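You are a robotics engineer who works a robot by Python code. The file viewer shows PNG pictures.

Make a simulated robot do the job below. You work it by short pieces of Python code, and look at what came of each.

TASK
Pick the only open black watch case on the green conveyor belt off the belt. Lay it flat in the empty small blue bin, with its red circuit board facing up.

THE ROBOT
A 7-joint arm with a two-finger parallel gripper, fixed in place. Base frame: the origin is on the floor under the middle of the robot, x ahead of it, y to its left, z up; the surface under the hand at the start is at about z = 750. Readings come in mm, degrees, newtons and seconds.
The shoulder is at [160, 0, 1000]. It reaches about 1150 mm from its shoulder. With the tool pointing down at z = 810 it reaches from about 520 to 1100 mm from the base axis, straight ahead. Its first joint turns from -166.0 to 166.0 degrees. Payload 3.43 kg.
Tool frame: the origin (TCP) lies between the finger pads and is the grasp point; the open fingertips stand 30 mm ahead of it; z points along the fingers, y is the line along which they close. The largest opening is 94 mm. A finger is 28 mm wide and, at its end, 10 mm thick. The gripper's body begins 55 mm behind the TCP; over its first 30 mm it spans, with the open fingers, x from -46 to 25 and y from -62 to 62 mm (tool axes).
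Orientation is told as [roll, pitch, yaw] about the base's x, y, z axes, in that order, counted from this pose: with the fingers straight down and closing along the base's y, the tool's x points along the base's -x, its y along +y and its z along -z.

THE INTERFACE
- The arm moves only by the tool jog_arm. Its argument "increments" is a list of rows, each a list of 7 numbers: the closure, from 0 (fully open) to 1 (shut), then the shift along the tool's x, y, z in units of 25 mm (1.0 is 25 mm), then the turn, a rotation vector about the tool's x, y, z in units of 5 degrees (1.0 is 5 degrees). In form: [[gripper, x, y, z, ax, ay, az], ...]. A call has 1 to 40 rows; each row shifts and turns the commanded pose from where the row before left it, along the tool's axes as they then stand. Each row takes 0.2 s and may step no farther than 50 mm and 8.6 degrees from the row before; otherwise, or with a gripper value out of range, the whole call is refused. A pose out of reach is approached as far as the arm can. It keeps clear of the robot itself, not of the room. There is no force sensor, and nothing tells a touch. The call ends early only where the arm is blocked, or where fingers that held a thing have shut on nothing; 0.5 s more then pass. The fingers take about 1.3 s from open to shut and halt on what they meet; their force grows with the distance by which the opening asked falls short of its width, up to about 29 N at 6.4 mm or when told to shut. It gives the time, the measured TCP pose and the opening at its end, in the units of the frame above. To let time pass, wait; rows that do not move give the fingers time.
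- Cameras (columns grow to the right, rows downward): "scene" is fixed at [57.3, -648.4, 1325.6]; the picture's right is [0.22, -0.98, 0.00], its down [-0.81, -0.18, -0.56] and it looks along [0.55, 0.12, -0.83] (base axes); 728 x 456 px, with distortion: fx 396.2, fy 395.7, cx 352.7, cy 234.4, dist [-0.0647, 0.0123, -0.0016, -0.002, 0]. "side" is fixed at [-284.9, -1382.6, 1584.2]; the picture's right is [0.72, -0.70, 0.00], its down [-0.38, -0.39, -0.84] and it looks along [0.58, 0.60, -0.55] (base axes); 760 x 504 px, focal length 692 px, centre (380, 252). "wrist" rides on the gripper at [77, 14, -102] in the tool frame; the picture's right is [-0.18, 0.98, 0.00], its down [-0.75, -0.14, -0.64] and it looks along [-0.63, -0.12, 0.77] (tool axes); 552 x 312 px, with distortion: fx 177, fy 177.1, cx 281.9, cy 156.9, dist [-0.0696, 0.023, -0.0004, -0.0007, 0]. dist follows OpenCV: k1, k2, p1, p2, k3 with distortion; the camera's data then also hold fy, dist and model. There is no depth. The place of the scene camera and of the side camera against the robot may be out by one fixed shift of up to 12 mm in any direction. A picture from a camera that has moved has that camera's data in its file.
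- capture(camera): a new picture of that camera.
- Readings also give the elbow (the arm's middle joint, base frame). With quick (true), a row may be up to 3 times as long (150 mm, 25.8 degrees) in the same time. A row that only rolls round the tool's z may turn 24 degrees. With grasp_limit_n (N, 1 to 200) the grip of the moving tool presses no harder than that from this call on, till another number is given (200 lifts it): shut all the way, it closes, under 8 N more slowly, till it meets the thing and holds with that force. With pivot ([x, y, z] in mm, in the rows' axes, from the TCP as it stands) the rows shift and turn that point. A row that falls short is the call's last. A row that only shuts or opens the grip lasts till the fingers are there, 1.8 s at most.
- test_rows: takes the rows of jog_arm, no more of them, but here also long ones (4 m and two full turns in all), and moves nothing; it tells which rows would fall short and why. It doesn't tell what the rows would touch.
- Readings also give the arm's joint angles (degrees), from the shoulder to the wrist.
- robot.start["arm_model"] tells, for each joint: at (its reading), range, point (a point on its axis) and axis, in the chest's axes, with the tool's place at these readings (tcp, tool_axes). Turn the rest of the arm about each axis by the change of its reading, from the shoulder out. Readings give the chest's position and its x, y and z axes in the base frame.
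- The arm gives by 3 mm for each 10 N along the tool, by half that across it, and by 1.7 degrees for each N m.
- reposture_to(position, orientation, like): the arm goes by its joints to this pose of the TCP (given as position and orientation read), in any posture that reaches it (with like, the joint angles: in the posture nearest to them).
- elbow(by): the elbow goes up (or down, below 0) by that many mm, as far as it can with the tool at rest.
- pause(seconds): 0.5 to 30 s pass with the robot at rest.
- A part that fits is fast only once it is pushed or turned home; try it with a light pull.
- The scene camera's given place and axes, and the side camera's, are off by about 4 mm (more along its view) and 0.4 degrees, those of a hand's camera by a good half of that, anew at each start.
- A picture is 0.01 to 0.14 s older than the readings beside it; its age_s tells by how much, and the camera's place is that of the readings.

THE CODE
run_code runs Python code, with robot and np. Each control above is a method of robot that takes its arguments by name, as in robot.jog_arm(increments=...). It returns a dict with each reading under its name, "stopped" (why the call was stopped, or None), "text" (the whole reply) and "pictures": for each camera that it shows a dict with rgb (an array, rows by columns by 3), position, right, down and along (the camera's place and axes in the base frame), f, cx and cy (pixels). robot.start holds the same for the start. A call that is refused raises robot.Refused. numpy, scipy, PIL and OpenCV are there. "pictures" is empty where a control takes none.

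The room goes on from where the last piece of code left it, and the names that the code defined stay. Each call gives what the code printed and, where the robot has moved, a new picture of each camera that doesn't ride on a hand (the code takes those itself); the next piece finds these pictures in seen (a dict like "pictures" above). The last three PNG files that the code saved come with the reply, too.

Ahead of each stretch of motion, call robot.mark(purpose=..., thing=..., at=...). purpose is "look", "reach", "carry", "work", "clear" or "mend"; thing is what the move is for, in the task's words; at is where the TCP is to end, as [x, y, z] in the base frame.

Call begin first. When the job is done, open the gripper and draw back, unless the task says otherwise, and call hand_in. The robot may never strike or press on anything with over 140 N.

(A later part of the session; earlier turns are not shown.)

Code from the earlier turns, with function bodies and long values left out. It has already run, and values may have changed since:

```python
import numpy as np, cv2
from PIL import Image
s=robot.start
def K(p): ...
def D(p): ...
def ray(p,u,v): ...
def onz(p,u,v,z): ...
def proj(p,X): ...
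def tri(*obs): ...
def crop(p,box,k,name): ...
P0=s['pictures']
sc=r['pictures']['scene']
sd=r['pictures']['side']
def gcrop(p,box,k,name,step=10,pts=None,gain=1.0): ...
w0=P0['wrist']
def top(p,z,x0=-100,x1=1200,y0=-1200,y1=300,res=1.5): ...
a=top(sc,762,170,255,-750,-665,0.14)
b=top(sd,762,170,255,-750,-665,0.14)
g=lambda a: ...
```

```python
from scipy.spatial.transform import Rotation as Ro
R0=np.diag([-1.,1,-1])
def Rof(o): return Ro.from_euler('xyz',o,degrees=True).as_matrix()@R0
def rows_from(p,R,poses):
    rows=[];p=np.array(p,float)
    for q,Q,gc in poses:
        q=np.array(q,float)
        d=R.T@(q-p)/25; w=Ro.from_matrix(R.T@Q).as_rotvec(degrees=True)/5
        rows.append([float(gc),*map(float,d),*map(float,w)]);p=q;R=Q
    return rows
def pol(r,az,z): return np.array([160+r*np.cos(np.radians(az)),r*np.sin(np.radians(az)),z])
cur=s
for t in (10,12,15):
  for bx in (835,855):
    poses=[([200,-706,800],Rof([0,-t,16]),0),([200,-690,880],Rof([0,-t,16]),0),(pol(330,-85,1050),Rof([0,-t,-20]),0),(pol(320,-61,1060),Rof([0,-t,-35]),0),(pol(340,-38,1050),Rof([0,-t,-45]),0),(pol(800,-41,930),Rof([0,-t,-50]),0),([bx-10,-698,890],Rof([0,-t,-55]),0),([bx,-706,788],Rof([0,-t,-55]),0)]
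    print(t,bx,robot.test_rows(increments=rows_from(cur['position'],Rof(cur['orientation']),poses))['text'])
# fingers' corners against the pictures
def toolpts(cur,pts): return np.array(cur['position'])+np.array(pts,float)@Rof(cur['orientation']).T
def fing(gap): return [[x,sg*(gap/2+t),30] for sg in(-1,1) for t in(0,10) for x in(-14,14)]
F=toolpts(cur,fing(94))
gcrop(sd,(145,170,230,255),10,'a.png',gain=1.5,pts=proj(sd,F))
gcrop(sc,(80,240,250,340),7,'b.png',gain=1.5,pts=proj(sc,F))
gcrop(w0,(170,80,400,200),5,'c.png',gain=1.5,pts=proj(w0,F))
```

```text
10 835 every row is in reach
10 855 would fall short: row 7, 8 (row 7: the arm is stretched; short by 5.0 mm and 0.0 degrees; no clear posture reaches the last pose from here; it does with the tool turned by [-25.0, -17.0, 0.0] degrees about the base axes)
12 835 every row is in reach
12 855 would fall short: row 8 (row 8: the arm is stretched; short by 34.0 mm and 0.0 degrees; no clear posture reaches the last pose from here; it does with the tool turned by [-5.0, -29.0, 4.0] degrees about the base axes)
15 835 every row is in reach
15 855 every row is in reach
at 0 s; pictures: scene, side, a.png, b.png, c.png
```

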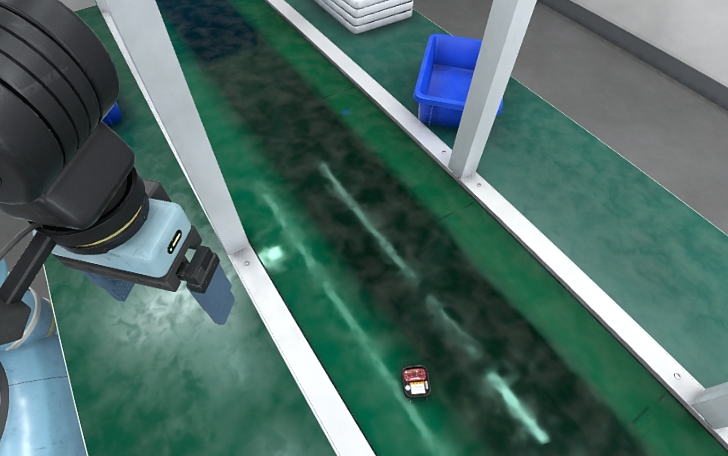

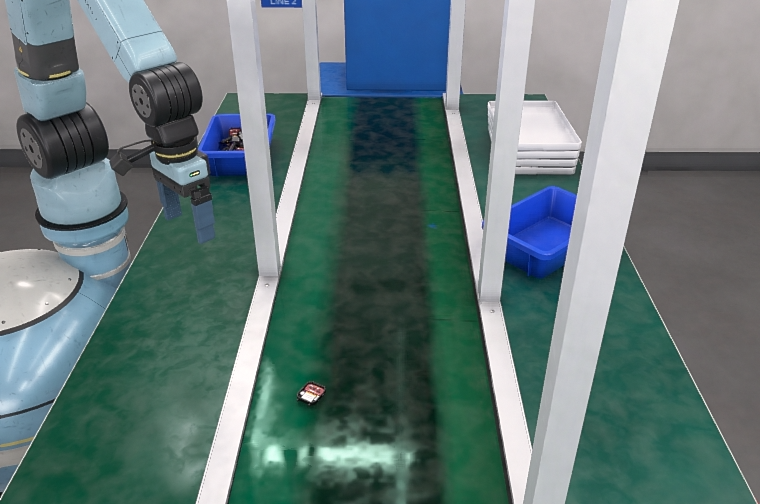

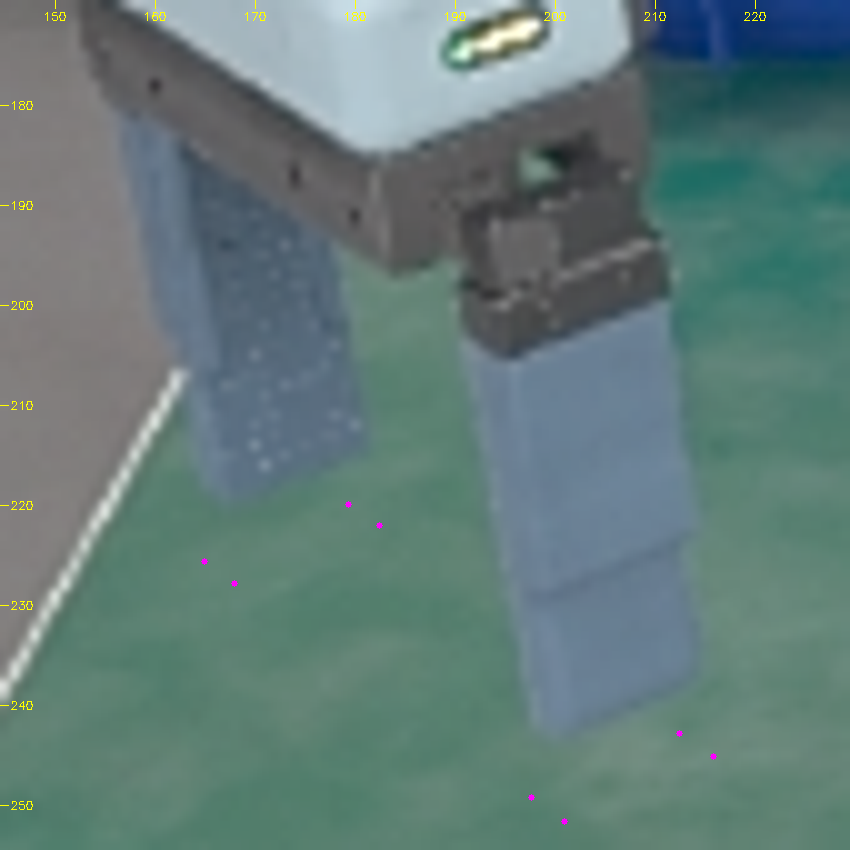

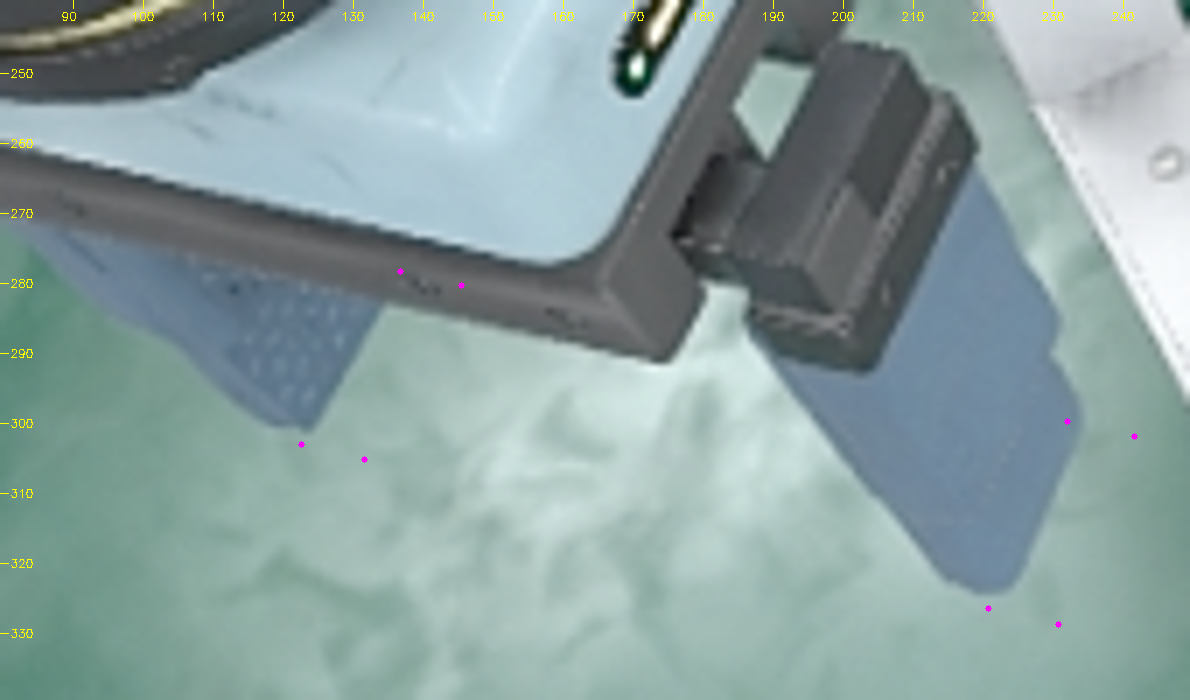

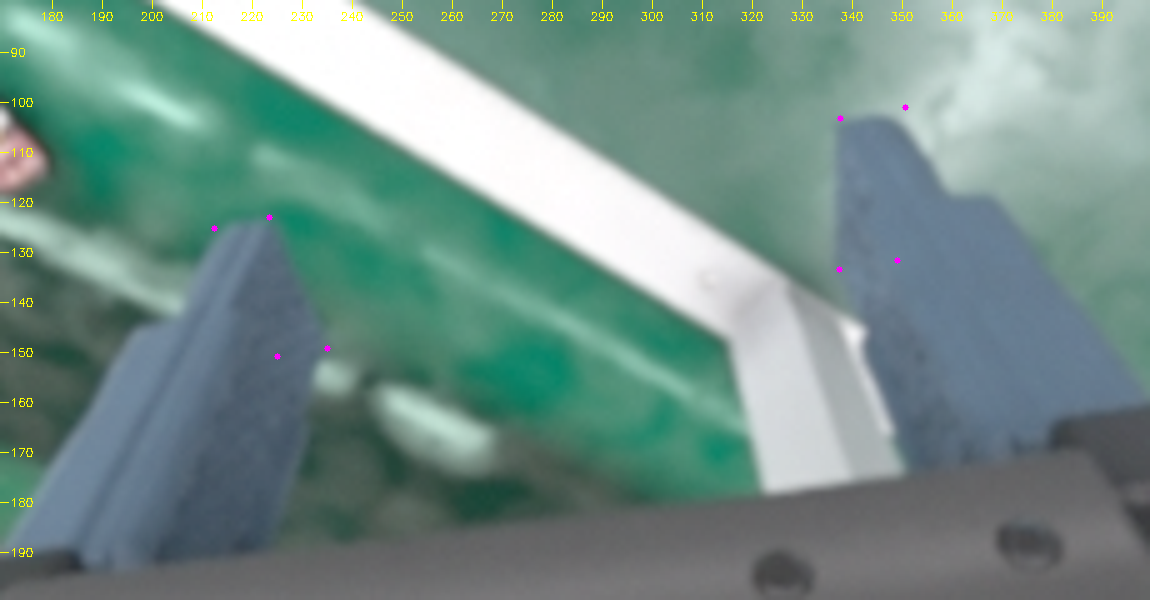

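```python
from scipy.interpolate import PchipInterpolator, CubicSpline
LOG=[dict(cur=s,scene=sc,side=sd,wrist=w0)]
def path(way,step=35,ang=6.5,ramp=3,nmin=2):
    # way: rows of [x,y,z,roll,pitch,yaw,grip]; smooth curve, eased ends
    W=np.array(way,float)
    def cost(A): 
        d=np.diff(A,axis=0); return np.maximum(np.linalg.norm(d[:,:3],axis=1)/step,np.linalg.norm(d[:,3:6],axis=1)/ang)+1e-6
    t=np.r_[0,np.cumsum(cost(W))]
    A=PchipInterpolator(t,W)(np.linspace(0,t[-1],2000))
    L=np.r_[0,np.cumsum(cost(A))]
    n=nmin
    while True:
        i=np.arange(n); v=np.minimum(1,np.minimum(i+1,n-i)/(ramp+1.))
        if v.sum()>=L[-1]: break
        n+=1
    u=np.cumsum(v)/v.sum()*L[-1]
    return np.stack([np.interp(u,L,A[:,k]) for k in range(7)],1)
def torows(cur,A): return rows_from(cur['position'],Rof(cur['orientation']),[(a[:3],Rof(a[3:6]),np.clip(a[6],0,1)) for a in A])
def here(g): return [*cur['position'],*cur['orientation'],g]
def snap():
    e=dict(cur=cur)
    for c in('scene','side','wrist'): e[c]=robot.capture(camera=c)['pictures'][c]
    LOG.append(e); return e
TILT=-15.; G0=0.32
Rg=Rof([0,TILT,16])
tip=np.array([209,-711,755.])
pre=tip-Rg[:,2]*(30+65)
print(pre)
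A=path([here(0),[179,-640,945,0,-11,12,0.24],[*pre,0,TILT,16,G0]])
print(len(A))
robot.mark(purpose='reach',thing='open black watch case',at=[float(x) for x in pre])
cur=robot.jog_arm(increments=torows(cur,A)); print(cur['text'])
e=snap(); gcrop(e['wrist'],(0,0,552,312),2,'a.png',step=50); gcrop(e['wrist'],(220,50,340,150),8,'b.png',gain=1.5)
```

```text
[ 185.36468075 -717.77731874  846.7629535 ]
13
time: 3.6
position: [182.3, -715.1, 847.5]
orientation: [0.3, -14.9, 15.8]
finger_gap: 64.9
joint angles: [95.7, 45.1, 5.3, 88.9, 13.3, 51.6, -116.4]
elbow: [126.5, -380.4, 1322.4]
joints allow a turn about the tool's z of: [320.0, -110.0]
chest position: [159.9, -0.2, 998.9]
chest axes: [[1.0, -0.0002, -0.0002], [0.0002, 1.0, 0.0], [0.0002, 0.0, 1.0]]
at 4 s; pictures: scene, side, a.png, b.png
```

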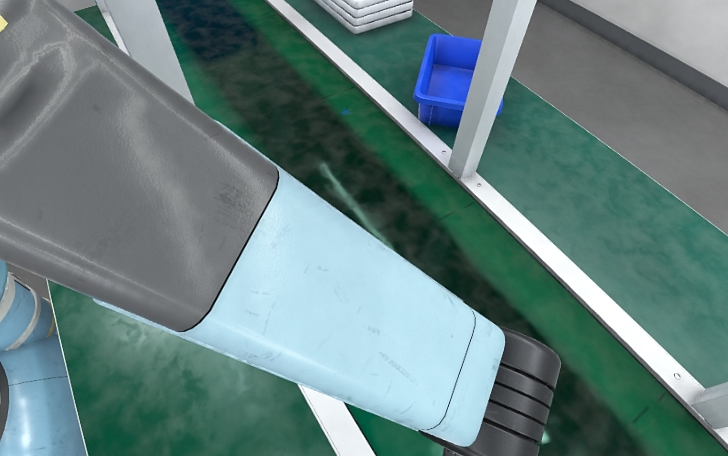

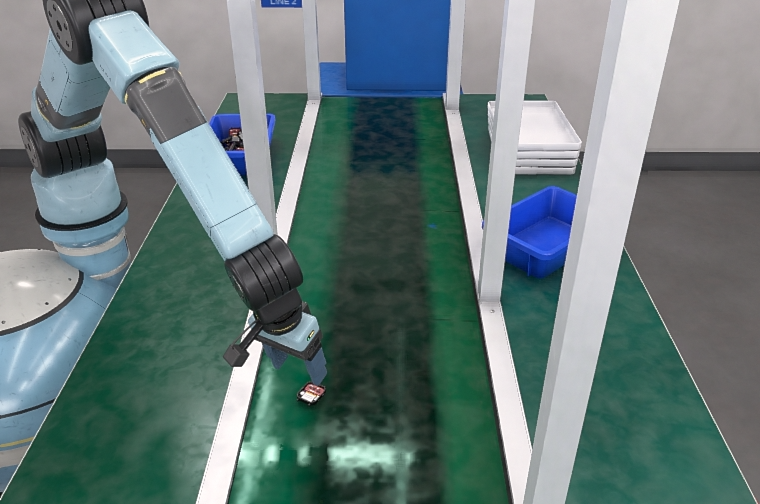

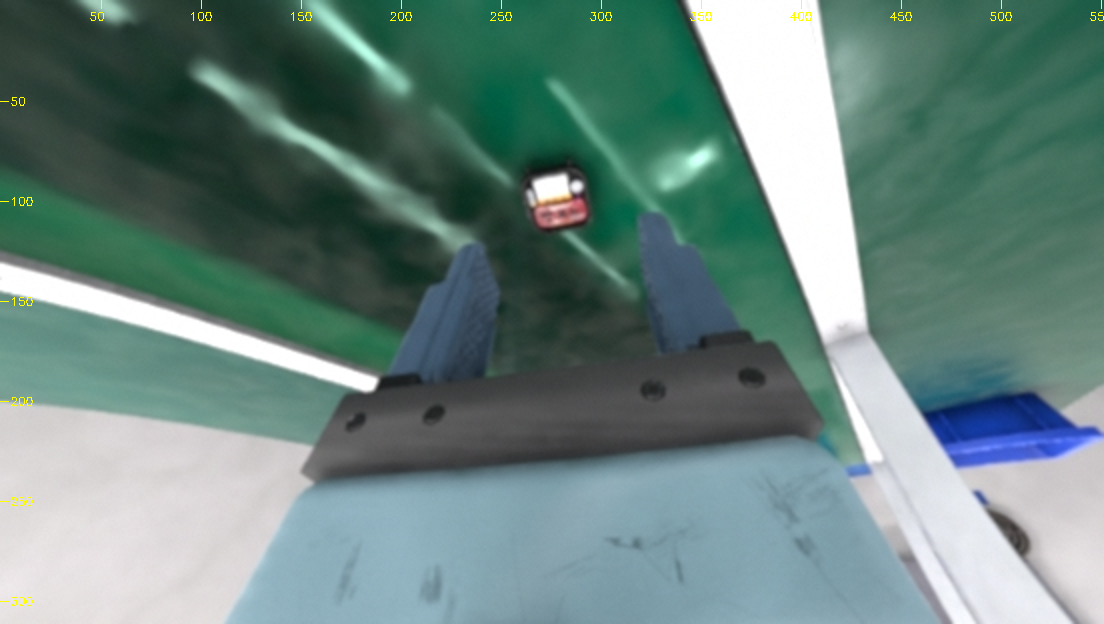

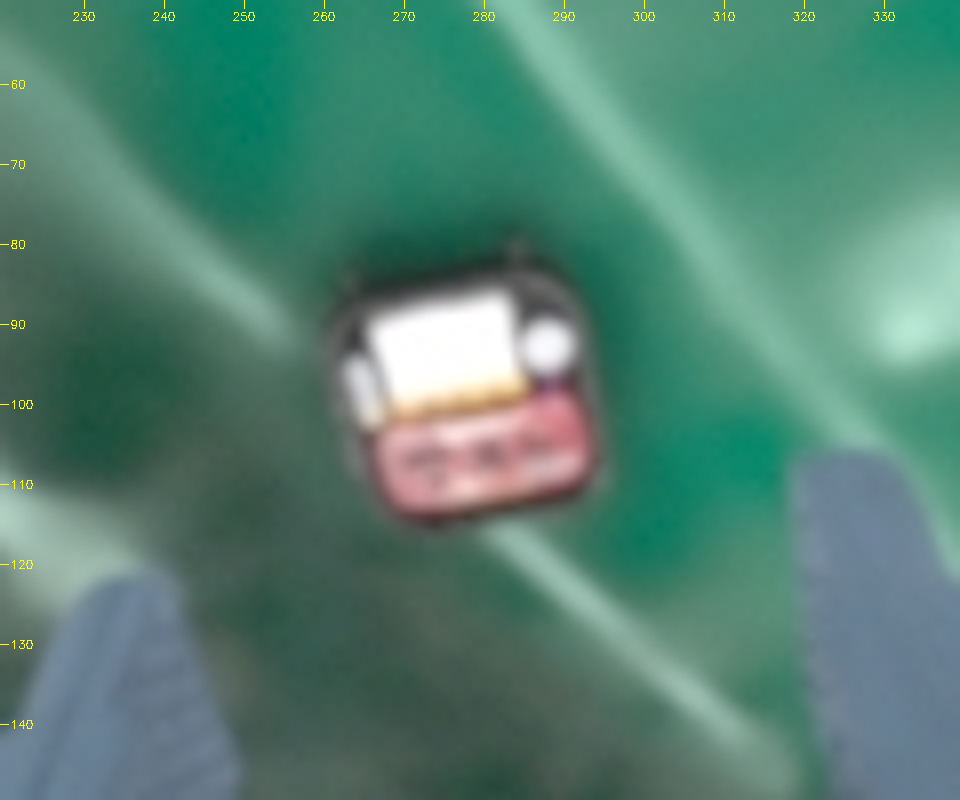

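```python
w1=e['wrist']; sd1=e['side']
print(cur['pictures'].keys())
def camtool(w,c):
    R=Rof(c['orientation']); return R.T@(w['position']-np.array(c['position'])), R.T@np.array([w['right'],w['down'],w['along']]).T
print(camtool(w0,s)); print(camtool(w1,cur))
if 'wrist' in cur['pictures']: print(camtool(cur['pictures']['wrist'],cur))
F=toolpts(cur,fing(cur['finger_gap']))
gcrop(sd1,(255,330,345,415),10,'a.png',gain=1.5,pts=proj(sd1,F))
gcrop(w0,(148,88,188,128),20,'b.png',gain=1.2,step=5)
Image.fromarray(np.hstack([g(top(w0,756,170,255,-755,-670,0.14)),g(top(w1,756,170,255,-755,-670,0.14))])).save('c.png')
```

```text
dict_keys([])
(array([  76.3,   14.4, -100.8]), array([[-0.1848, -0.7533, -0.6311],
       [ 0.9828, -0.1427, -0.1175],
       [-0.0015, -0.642 ,  0.7667]]))
(array([  75.61133305,   12.81573243, -100.35289391]), array([[-0.18455299, -0.75299534, -0.63171245],
       [ 0.98284241, -0.1396015 , -0.12069687],
       [ 0.00271918, -0.64301581,  0.76578201]]))
at 4 s; pictures: a.png, b.png, c.png
```

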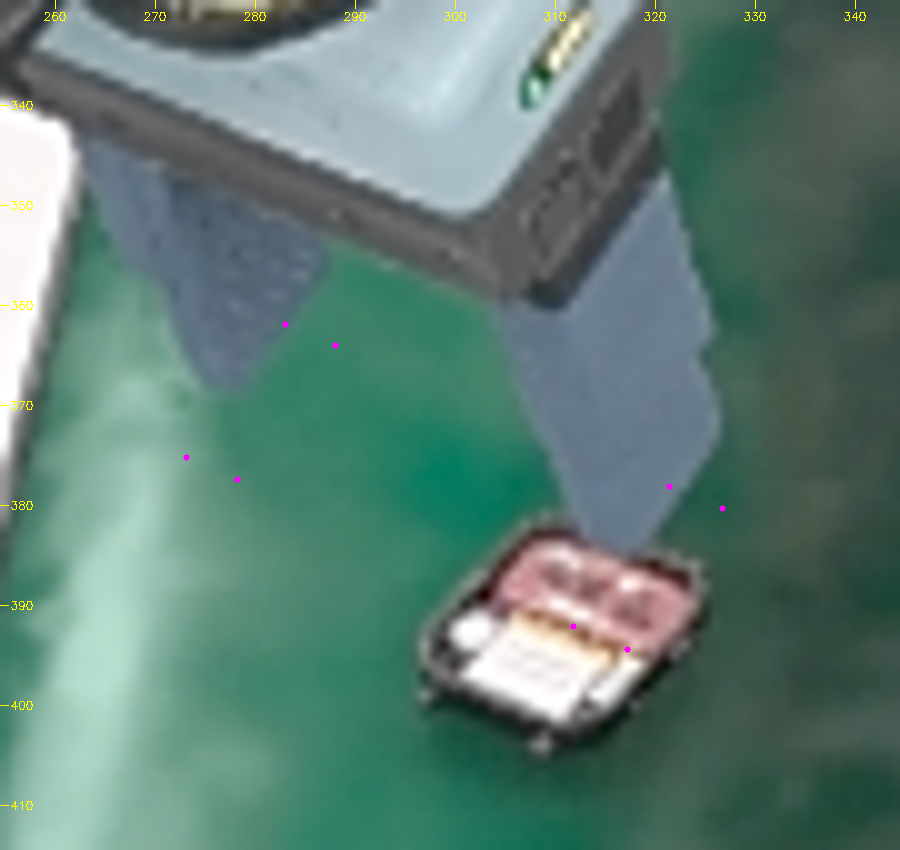

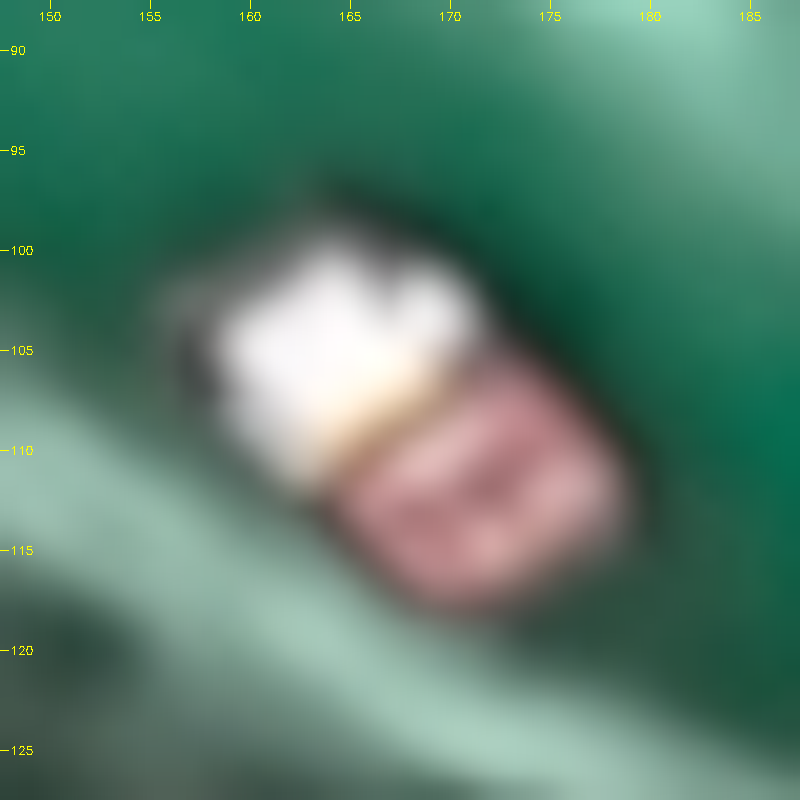

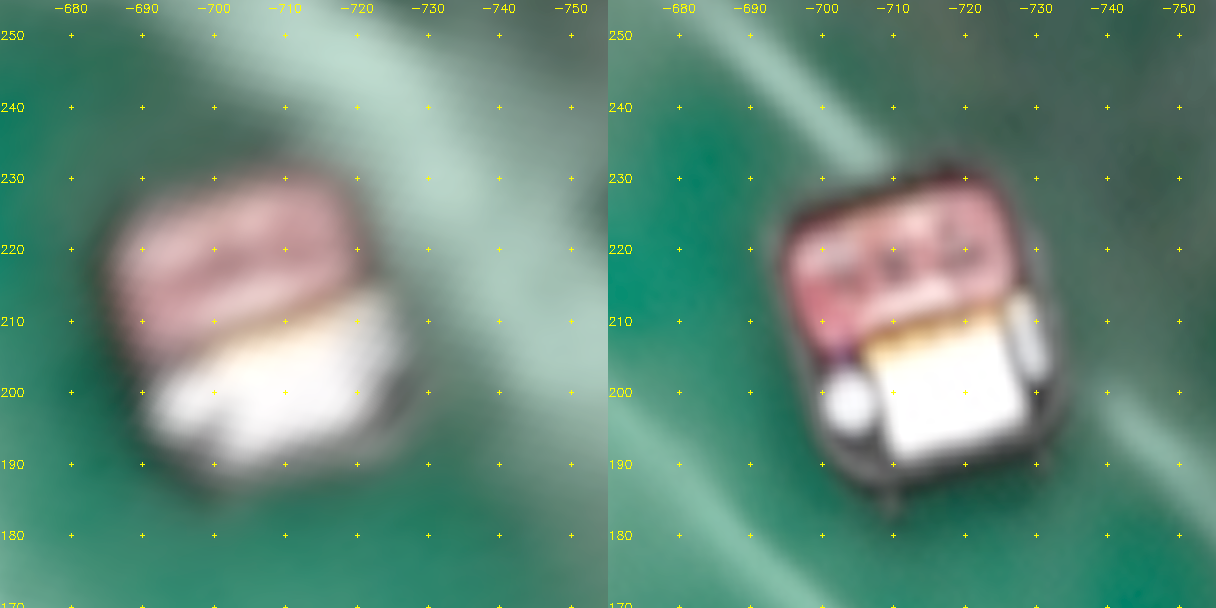

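```python
from scipy.optimize import least_squares
CT_p,CT_R=camtool(w0,s)
def pose_from_wrist(w):
    Rc=np.array([w['right'],w['down'],w['along']]).T
    R=Ro.from_matrix(Rc@CT_R.T).as_matrix(); p=w['position']-R@CT_p
    return dict(position=p,orientation=Ro.from_matrix(R@R0).as_euler('xyz',degrees=True))
for i in range(3):
    w=robot.capture(camera='wrist')['pictures']['wrist']; print(pose_from_wrist(w),w['age_s'])
print(pose_from_wrist(w1),w1['age_s'])
w1b=w
print(np.abs(w1b['rgb'].astype(int)-w1['rgb']).mean())
print(cv2.phaseCorrelate(w1['rgb'][70:130,250:310].mean(2),w1b['rgb'][70:130,250:310].mean(2)))
print('w0-w1 motor',tri((w0,168.7,103),(w1,287.8,92.7)))
print('side-w1 motor',tri((sd,301.7+.3,392.4+8.2),(w1,287.8,92.7)))
print('side-w0 motor',tri((sd,301.7+.3,392.4+8.2),(w0,168.7,103)))
gcrop(w1b,(400,140,450,190),16,'a.png',step=5,gain=0.5)
gcrop(w0,(295,120,345,170),16,'b.png',step=5,gain=0.5)
gcrop(sd,(245,260,295,310),16,'c.png',step=5,gain=0.5)
```

```text
{'position': array([ 183.63359755, -716.80638549,  847.35970228]), 'orientation': array([  0.04223937, -14.93529907,  15.81755254])} 0.095
{'position': array([ 183.63359755, -716.80638549,  847.35970228]), 'orientation': array([  0.04223937, -14.93529907,  15.81755254])} 0.095
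{'position': array([ 183.63359755, -716.80638549,  847.35970228]), 'orientation': array([  0.04223937, -14.93529907,  15.81755254])} 0.095
{'position': array([ 183.63359755, -716.80638549,  847.35970228]), 'orientation': array([  0.04223937, -14.93529907,  15.81755254])} 0.095
4.944370896816549
((0.09009636600634252, 0.0006941719443531724), 0.9635834265000939)
w0-w1 motor (array([ 201.3, -702.7,  749.8]), [np.float64(1.3), np.float64(1.3)])
side-w1 motor (array([ 196.6, -704.4,  758.1]), [np.float64(0.5), np.float64(0.5)])
side-w0 motor (array([ 199.4, -699.9,  752.3]), [np.float64(0.0), np.float64(0.0)])
at 4 s; pictures: a.png, b.png, c.png
```

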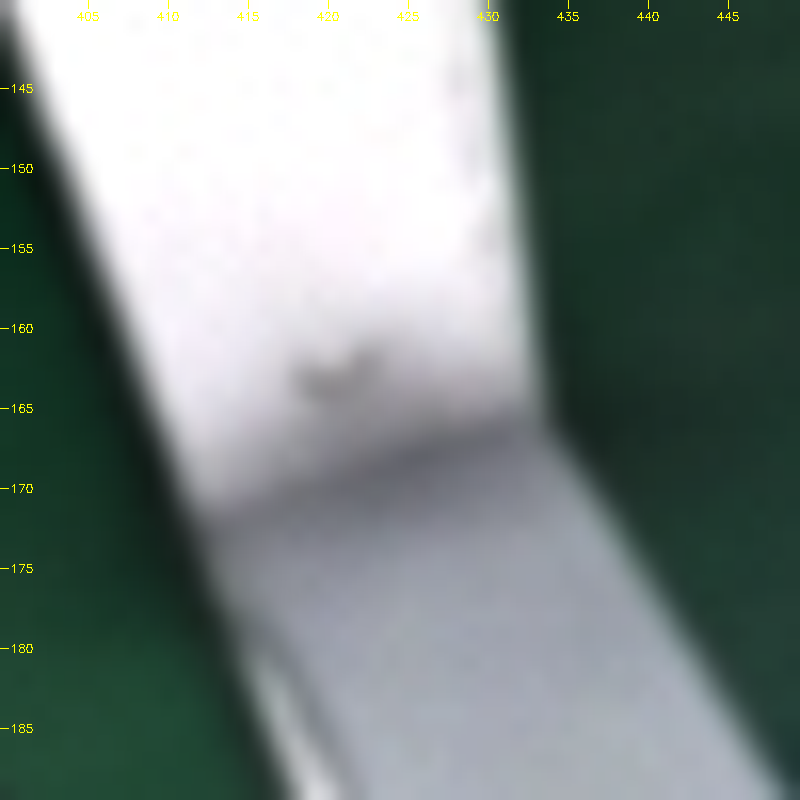

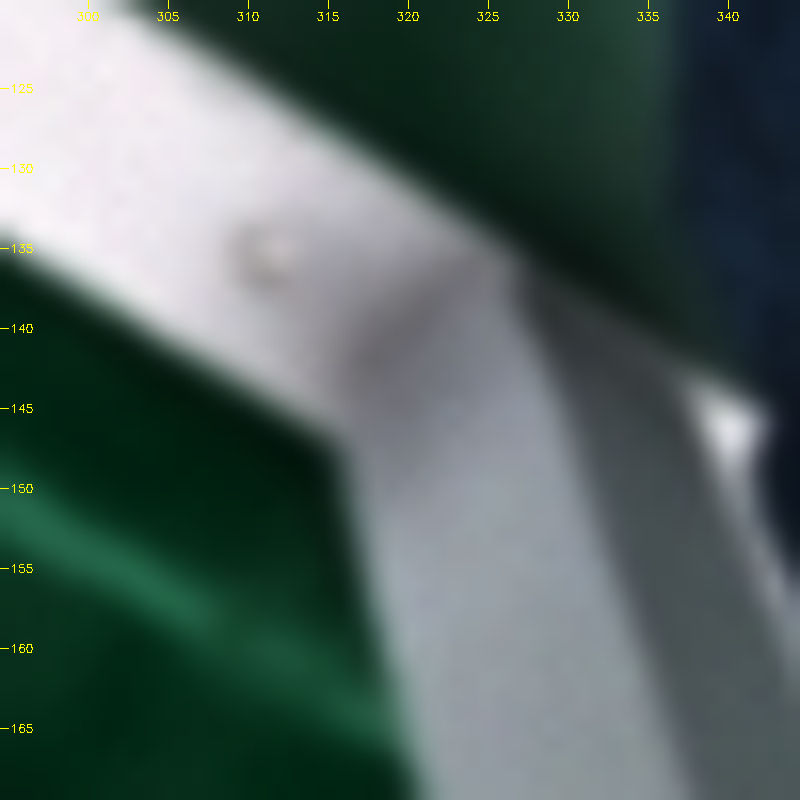

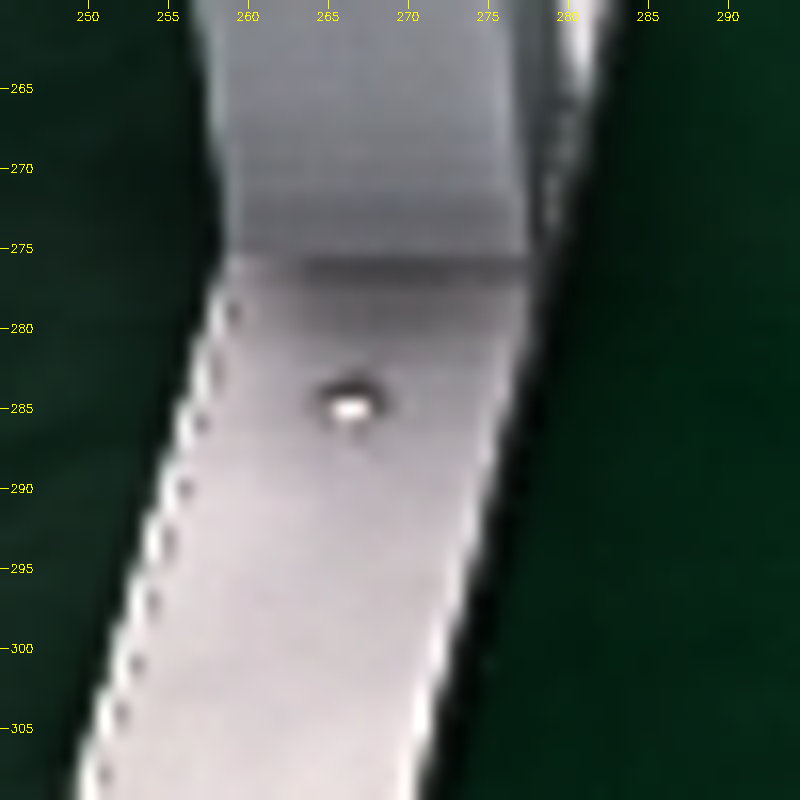

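```python
views=dict(sc=('scene',sc,None),sd=('side',sd,None),w0=('wrist',w0,0),w1=('wrist',w1,1))
poses=[pose_from_wrist(w0),pose_from_wrist(w1)]
pts=dict(
 motor=dict(sc=(407.1,387.1),sd=(301.8,392.5),w0=(168.7,103),w1=(287.8,92.7)),
 batt=dict(sc=(417.4,388.1),sd=(308,397),w0=(163.6,105),w1=(275.5,93.6)),
 chip=dict(sc=(413.6,373.9),sd=(313.9,388.4),w0=(172,111.5),w1=(280.8,106.5)),
 scrN=dict(sc=(246.3,262.8),sd=(266.5,284.7),w0=(311.3,135.3),w1=(420.3,162)),
 scrF=dict(sc=(478.5,184.4),sd=(491.7,310.7)),
 blue=dict(sc=(345.5,111.5),sd=(432,225.5)),
 binf=dict(sc=(433.5,64),sd=(549.5,217)))
fobs=[('sd',0,(14,47,30),(167.7,220)),('sd',0,(-14,47,30),(182,214.6)),('sd',0,(14,-56,30),(200.3,243.8)),('sd',0,(-14,-56,30),(215.2,237.3)),
 ('sc',0,(14,47,30),(123.8,301.8)),('sc',0,(14,-56,30),(223,325)),('sc',0,(-14,-56,30),(235,298.5)),
 ('sd',1,(14,32.5,30),(278,369.7)),('sd',1,(-14,32.5,30),(288,356)),('sd',1,(-14,-41.5,30),(327,372.3)),
 ('w0',0,(14,47,30),(337,103.3)),('w0',0,(14,-47,30),(223.6,122.6)),('w0',0,(-14,-47,30),(234.5,149.2))]
def rv(v): return Ro.from_rotvec(v,degrees=True).as_matrix()
def setcam(p,pos,Rc):
    q=dict(p);q['position']=pos;q['right'],q['down'],q['along']=Rc.T;return q
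def BA(verbose=True,same=(('scrN','scrF'),)):
    names=list(pts);nP=len(poses);o=21+6*nP
    X0=np.concatenate([tri(*[(views[v][1],*uv) for v,uv in pts[n].items()])[0] for n in names])
    def unpack(x):
        PP=[(poses[i]['position']+x[21+6*i:24+6*i],rv(x[24+6*i:27+6*i])@Rof(poses[i]['orientation'])) for i in range(nP)]
        C={}
        for k,(kind,p,i) in views.items():
            Rc=np.array([p['right'],p['down'],p['along']]).T
            if kind=='scene': C[k]=setcam(p,p['position']+x[0:3]+x[12:15],rv(x[3:6])@Rc)
            elif kind=='side': C[k]=setcam(p,p['position']+x[6:9]+x[12:15],rv(x[9:12])@Rc)
            else: C[k]=setcam(p,PP[i][0]+PP[i][1]@(CT_p+x[15:18]),PP[i][1]@rv(x[18:21])@CT_R)
        return PP,C,dict(zip(names,x[o:].reshape(-1,3)))
    sig=np.r_[[4]*3,[.3]*3,[4]*3,[.3]*3,[6]*3,[1.5]*3,[.18]*3,([.6]*3+[.12]*3)*nP]
    def res(x):
        PP,C,X=unpack(x);r=[x[:o]/sig]
        for n in names:
            for v,uv in pts[n].items(): r.append((proj(C[v],X[n])[0]-uv)/(0.9 if n in('blue','binf') else 0.4))
        for v,i,t,uv in fobs: r.append((proj(C[v],PP[i][0]+PP[i][1]@np.array(t))[0]-uv)/0.8)
        for a,b in same: r.append([(X[a][2]-X[b][2])/0.5])
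        return np.concatenate(r)
    S=least_squares(res,np.r_[np.zeros(o),X0]);cov=np.linalg.inv(S.jac.T@S.jac);sdv=np.sqrt(np.diag(cov))[o:].reshape(-1,3)
    PP,C,X=unpack(S.x)
    if verbose:
        print('chi2',2*S.cost,len(S.fun)-len(S.x));print(S.x[:o].round(2))
        for n,q in zip(names,sdv): print(n,X[n].round(1),q.round(1))
    return S.x,C,X
np.set_printoptions(suppress=True,linewidth=150)
xb,C,X=BA()
```

```text
chi2 21.8827299496423 50
[ 1.15 -0.56 -1.11 -0.28  0.05 -0.01 -1.48 -1.15  0.03 -0.34  0.18  0.06 -0.73 -3.84 -2.44  0.87  0.69 -1.28  0.   -0.14 -0.05  0.27 -0.61  0.19
 -0.09 -0.05  0.02 -0.26  0.65 -0.16  0.1   0.01  0.02]
motor [ 200.7 -701.6  752.4] [0.9 0.7 1.3]
batt [ 202.6 -715.7  751.9] [1.  0.7 1.3]
chip [ 221.2 -707.7  751.4] [1.  0.7 1.3]
scrN [ 342.  -410.6  749.3] [1.2 1.3 1.5]
scrF [ 604.3 -782.6  749.4] [2.3 1.4 1.6]
blue [ 763.9 -482.   743.5] [6.3 3.6 5.1]
binf [ 982.1 -657.4  752.4] [7.3 3.1 4.7]
at 4 s; pictures: none, as the robot has not moved
```

```python
ims=[g(top(C[k],753,175,255,-752,-672,0.16)) for k in('sc','sd','w1')]
Image.fromarray(np.hstack(ims)).save('a.png')
gcrop(sd,(290,375,335,415),22,'b.png',step=5,gain=2.0)
```

```text
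at 4 s; pictures: a.png, b.png
```

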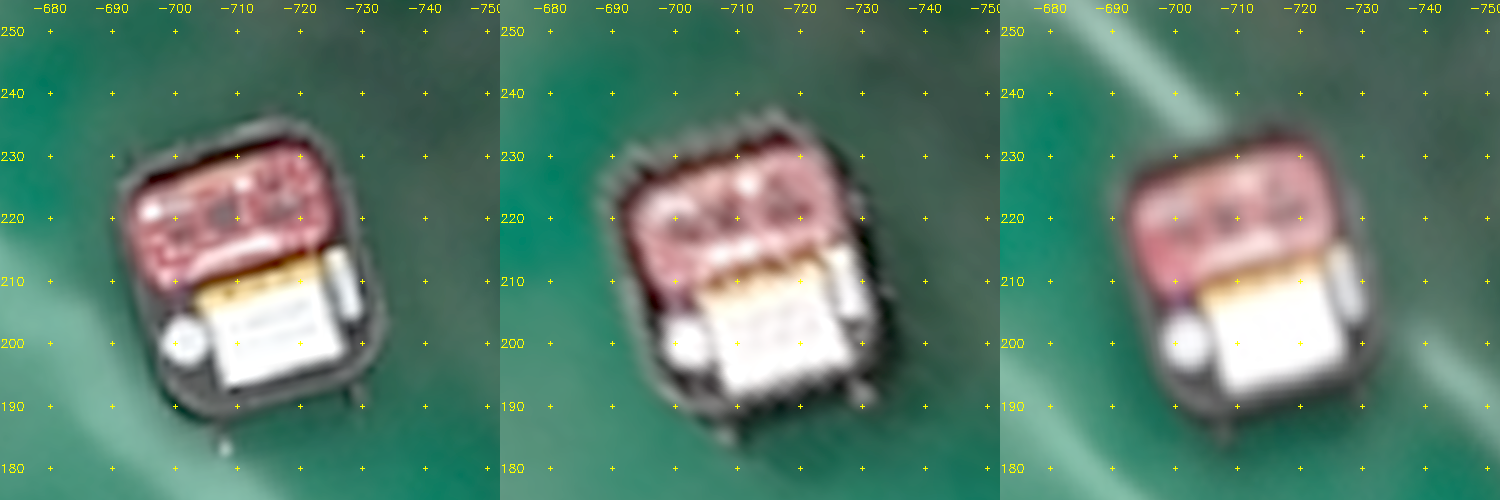

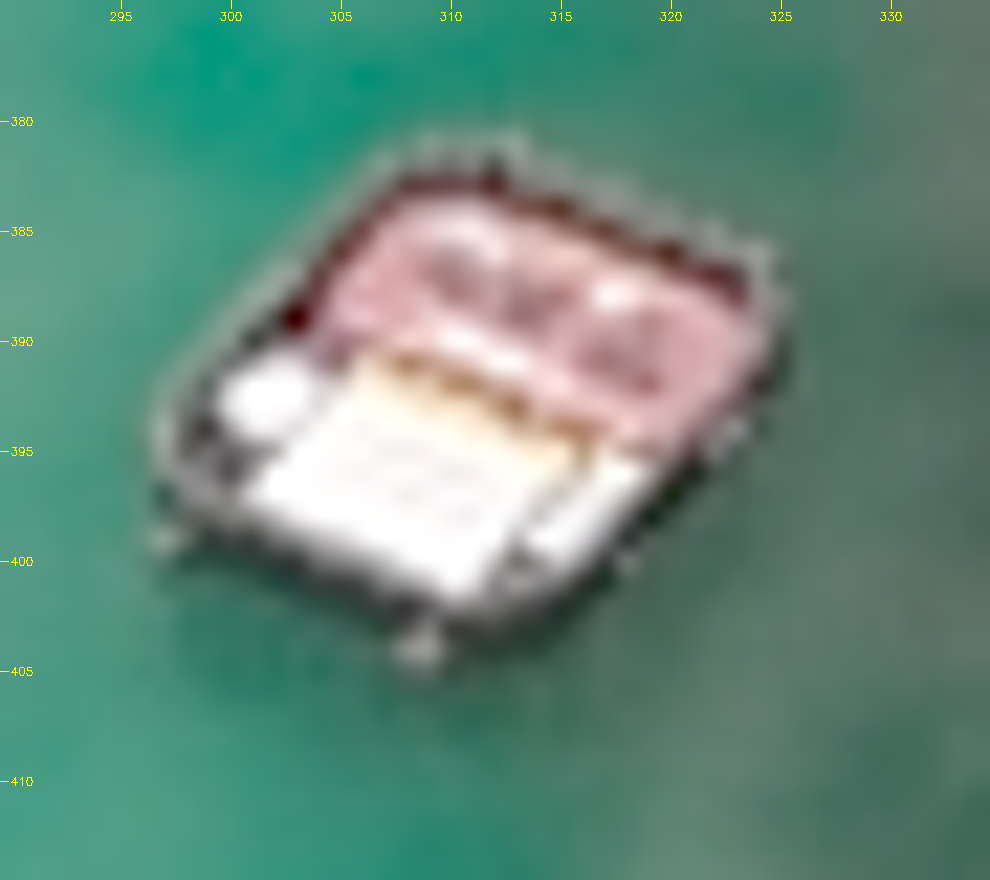

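```python
YAW=15.5; Rg=Rof([0,TILT,YAW]); fw=np.array([np.cos(np.radians(YAW)),np.sin(np.radians(YAW)),0])
tip=np.array([212.0,-712.6,750.2])+3.5*fw
grasp=tip-30*Rg[:,2]; near=grasp-14*Rg[:,2]; print(grasp,near)
def settle():
    global cur
    e=snap(); q=pose_from_wrist(e['wrist']); cur=dict(cur); cur['position']=list(q['position']); cur['orientation']=list(q['orientation']); e['cur']=cur
    print('at rest',np.round(cur['position'],1),np.round(cur['orientation'],2)); return e
settle()
A=path([here(G0),[*near,0,TILT,YAW,0.38]],step=16,ramp=2)
robot.mark(purpose='reach',thing='open black watch case',at=[float(x) for x in grasp])
cur=robot.jog_arm(increments=torows(cur,A)); print(cur['text'])
e=settle(); w2=e['wrist']; sd2=e['side']
F=toolpts(cur,fing(cur['finger_gap']))
gcrop(w2,(220,75,340,175),8,'a.png',gain=1.5,pts=proj(w2,F))
gcrop(sd2,(265,345,355,430),10,'b.png',gain=1.5,pts=proj(C['sd'],F))
```

```text
[ 207.89052917 -713.73965712  779.17777479] [ 204.39884638 -714.70798646  792.70073636]
at rest [ 183.6 -716.8  847.4] [  0.04 -14.94  15.82]
time: 5.2
position: [204.2, -714.6, 794.3]
orientation: [0.3, -14.9, 15.8]
finger_gap: 58.2
joint angles: [94.4, 49.0, 5.8, 89.4, 13.6, 46.9, -116.0]
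elbow: [134.2, -402.9, 1294.4]
joints allow a turn about the tool's z of: [320.0, -110.0]
chest position: [160.0, -0.2, 998.9]
chest axes: [[1.0, -0.0002, -0.0003], [0.0002, 1.0, 0.0], [0.0003, 0.0, 1.0]]
at rest [ 202.5 -715.1  796. ] [  0.11 -14.87  15.9 ]
at 5 s; pictures: scene, side, a.png, b.png
```

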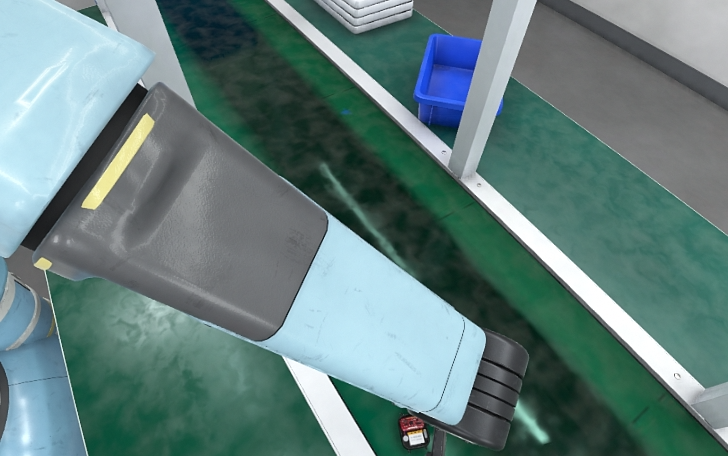

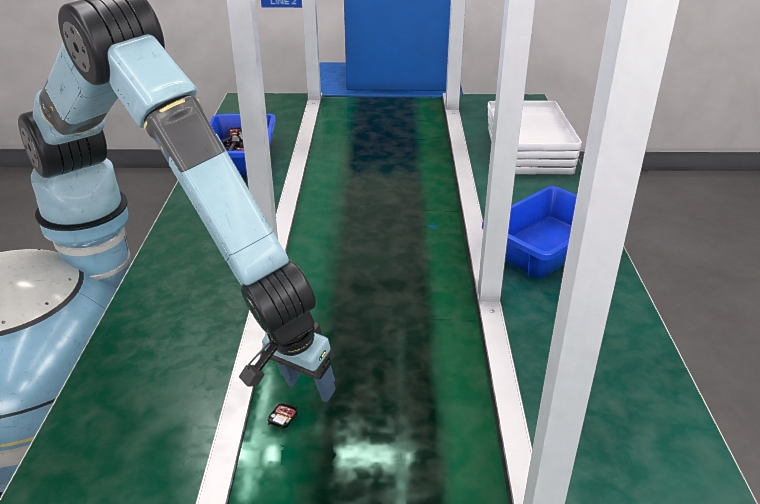

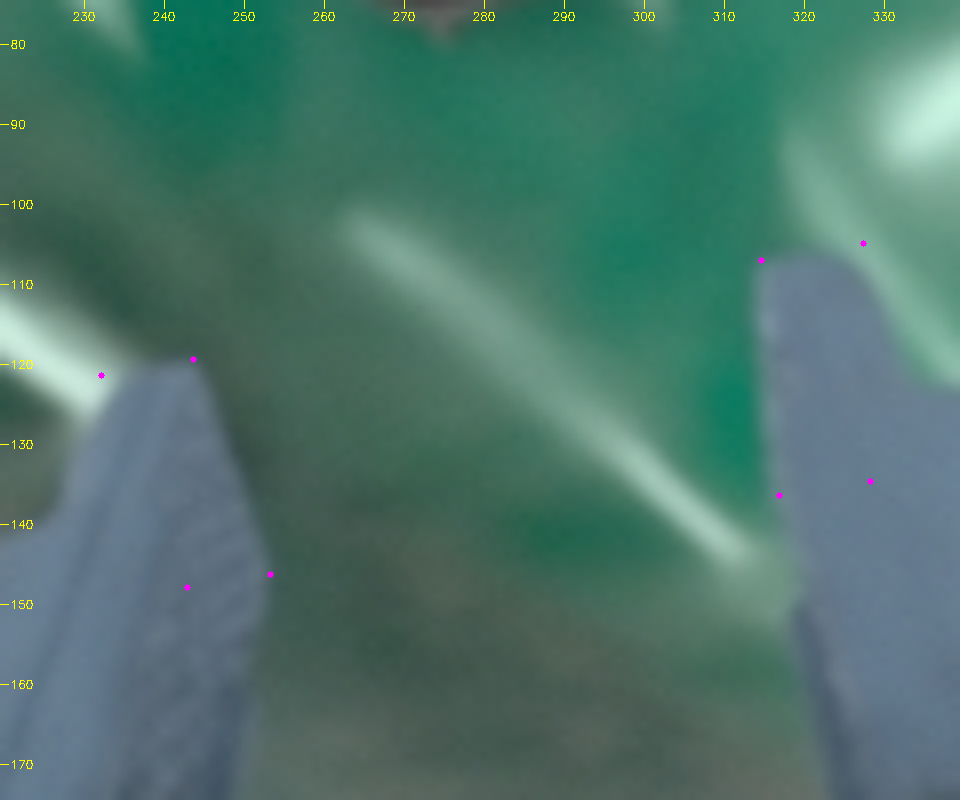

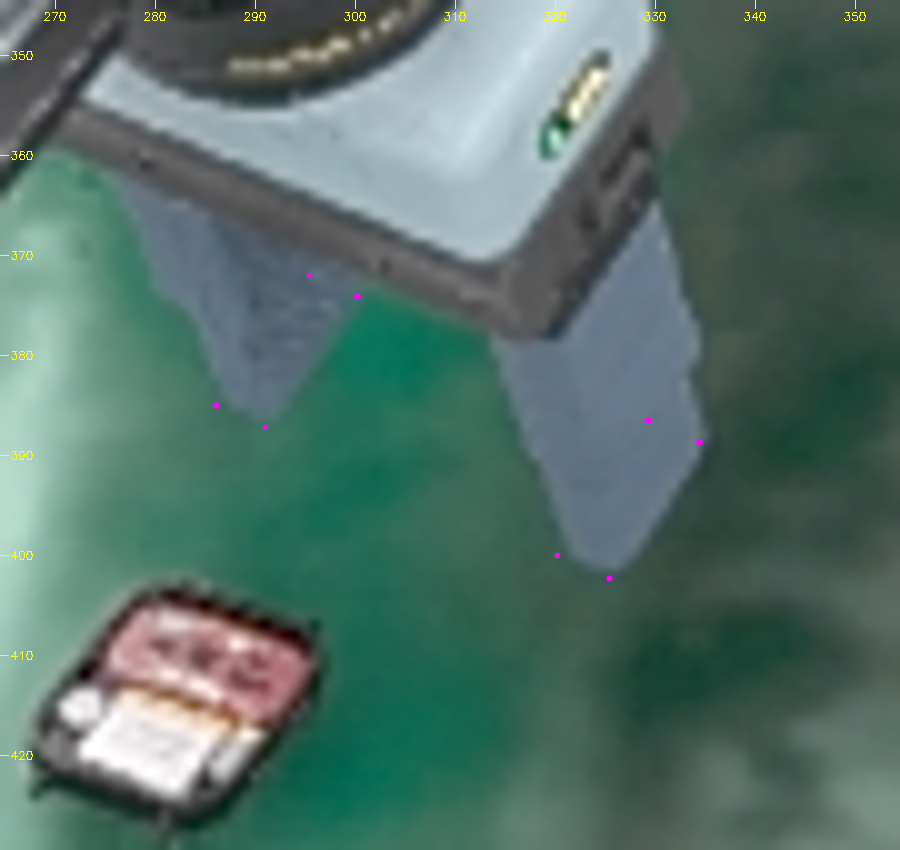

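```python
import time
def wcam(w):
    q=pose_from_wrist(w);R=Rof(q['orientation'])
    return setcam(w,q['position']+R@(CT_p+xb[15:18]),R@rv(xb[18:21])@CT_R)
def fcam(k,p): q=dict(C[k]);q['rgb']=p['rgb'];return q
time.sleep(1)
e3=settle()
ims=[g(top(c,753,100,190,-760,-670,0.2)) for c in(fcam('sc',e['scene']),fcam('sd',sd2),wcam(w2))]
ims2=[g(top(c,753,100,190,-760,-670,0.2)) for c in(fcam('sc',e3['scene']),fcam('sd',e3['side']),wcam(e3['wrist']))]
Image.fromarray(np.vstack([np.hstack(ims),np.hstack(ims2)])).save('a.png')
gcrop(e3['wrist'],(0,0,552,312),2,'b.png',step=50)
gcrop(e3['wrist'],(240,5,330,95),10,'c.png',gain=1.6)
```

```text
at rest [ 202.5 -715.1  796. ] [  0.11 -14.87  15.9 ]
at 5 s; pictures: a.png, b.png, c.png
```

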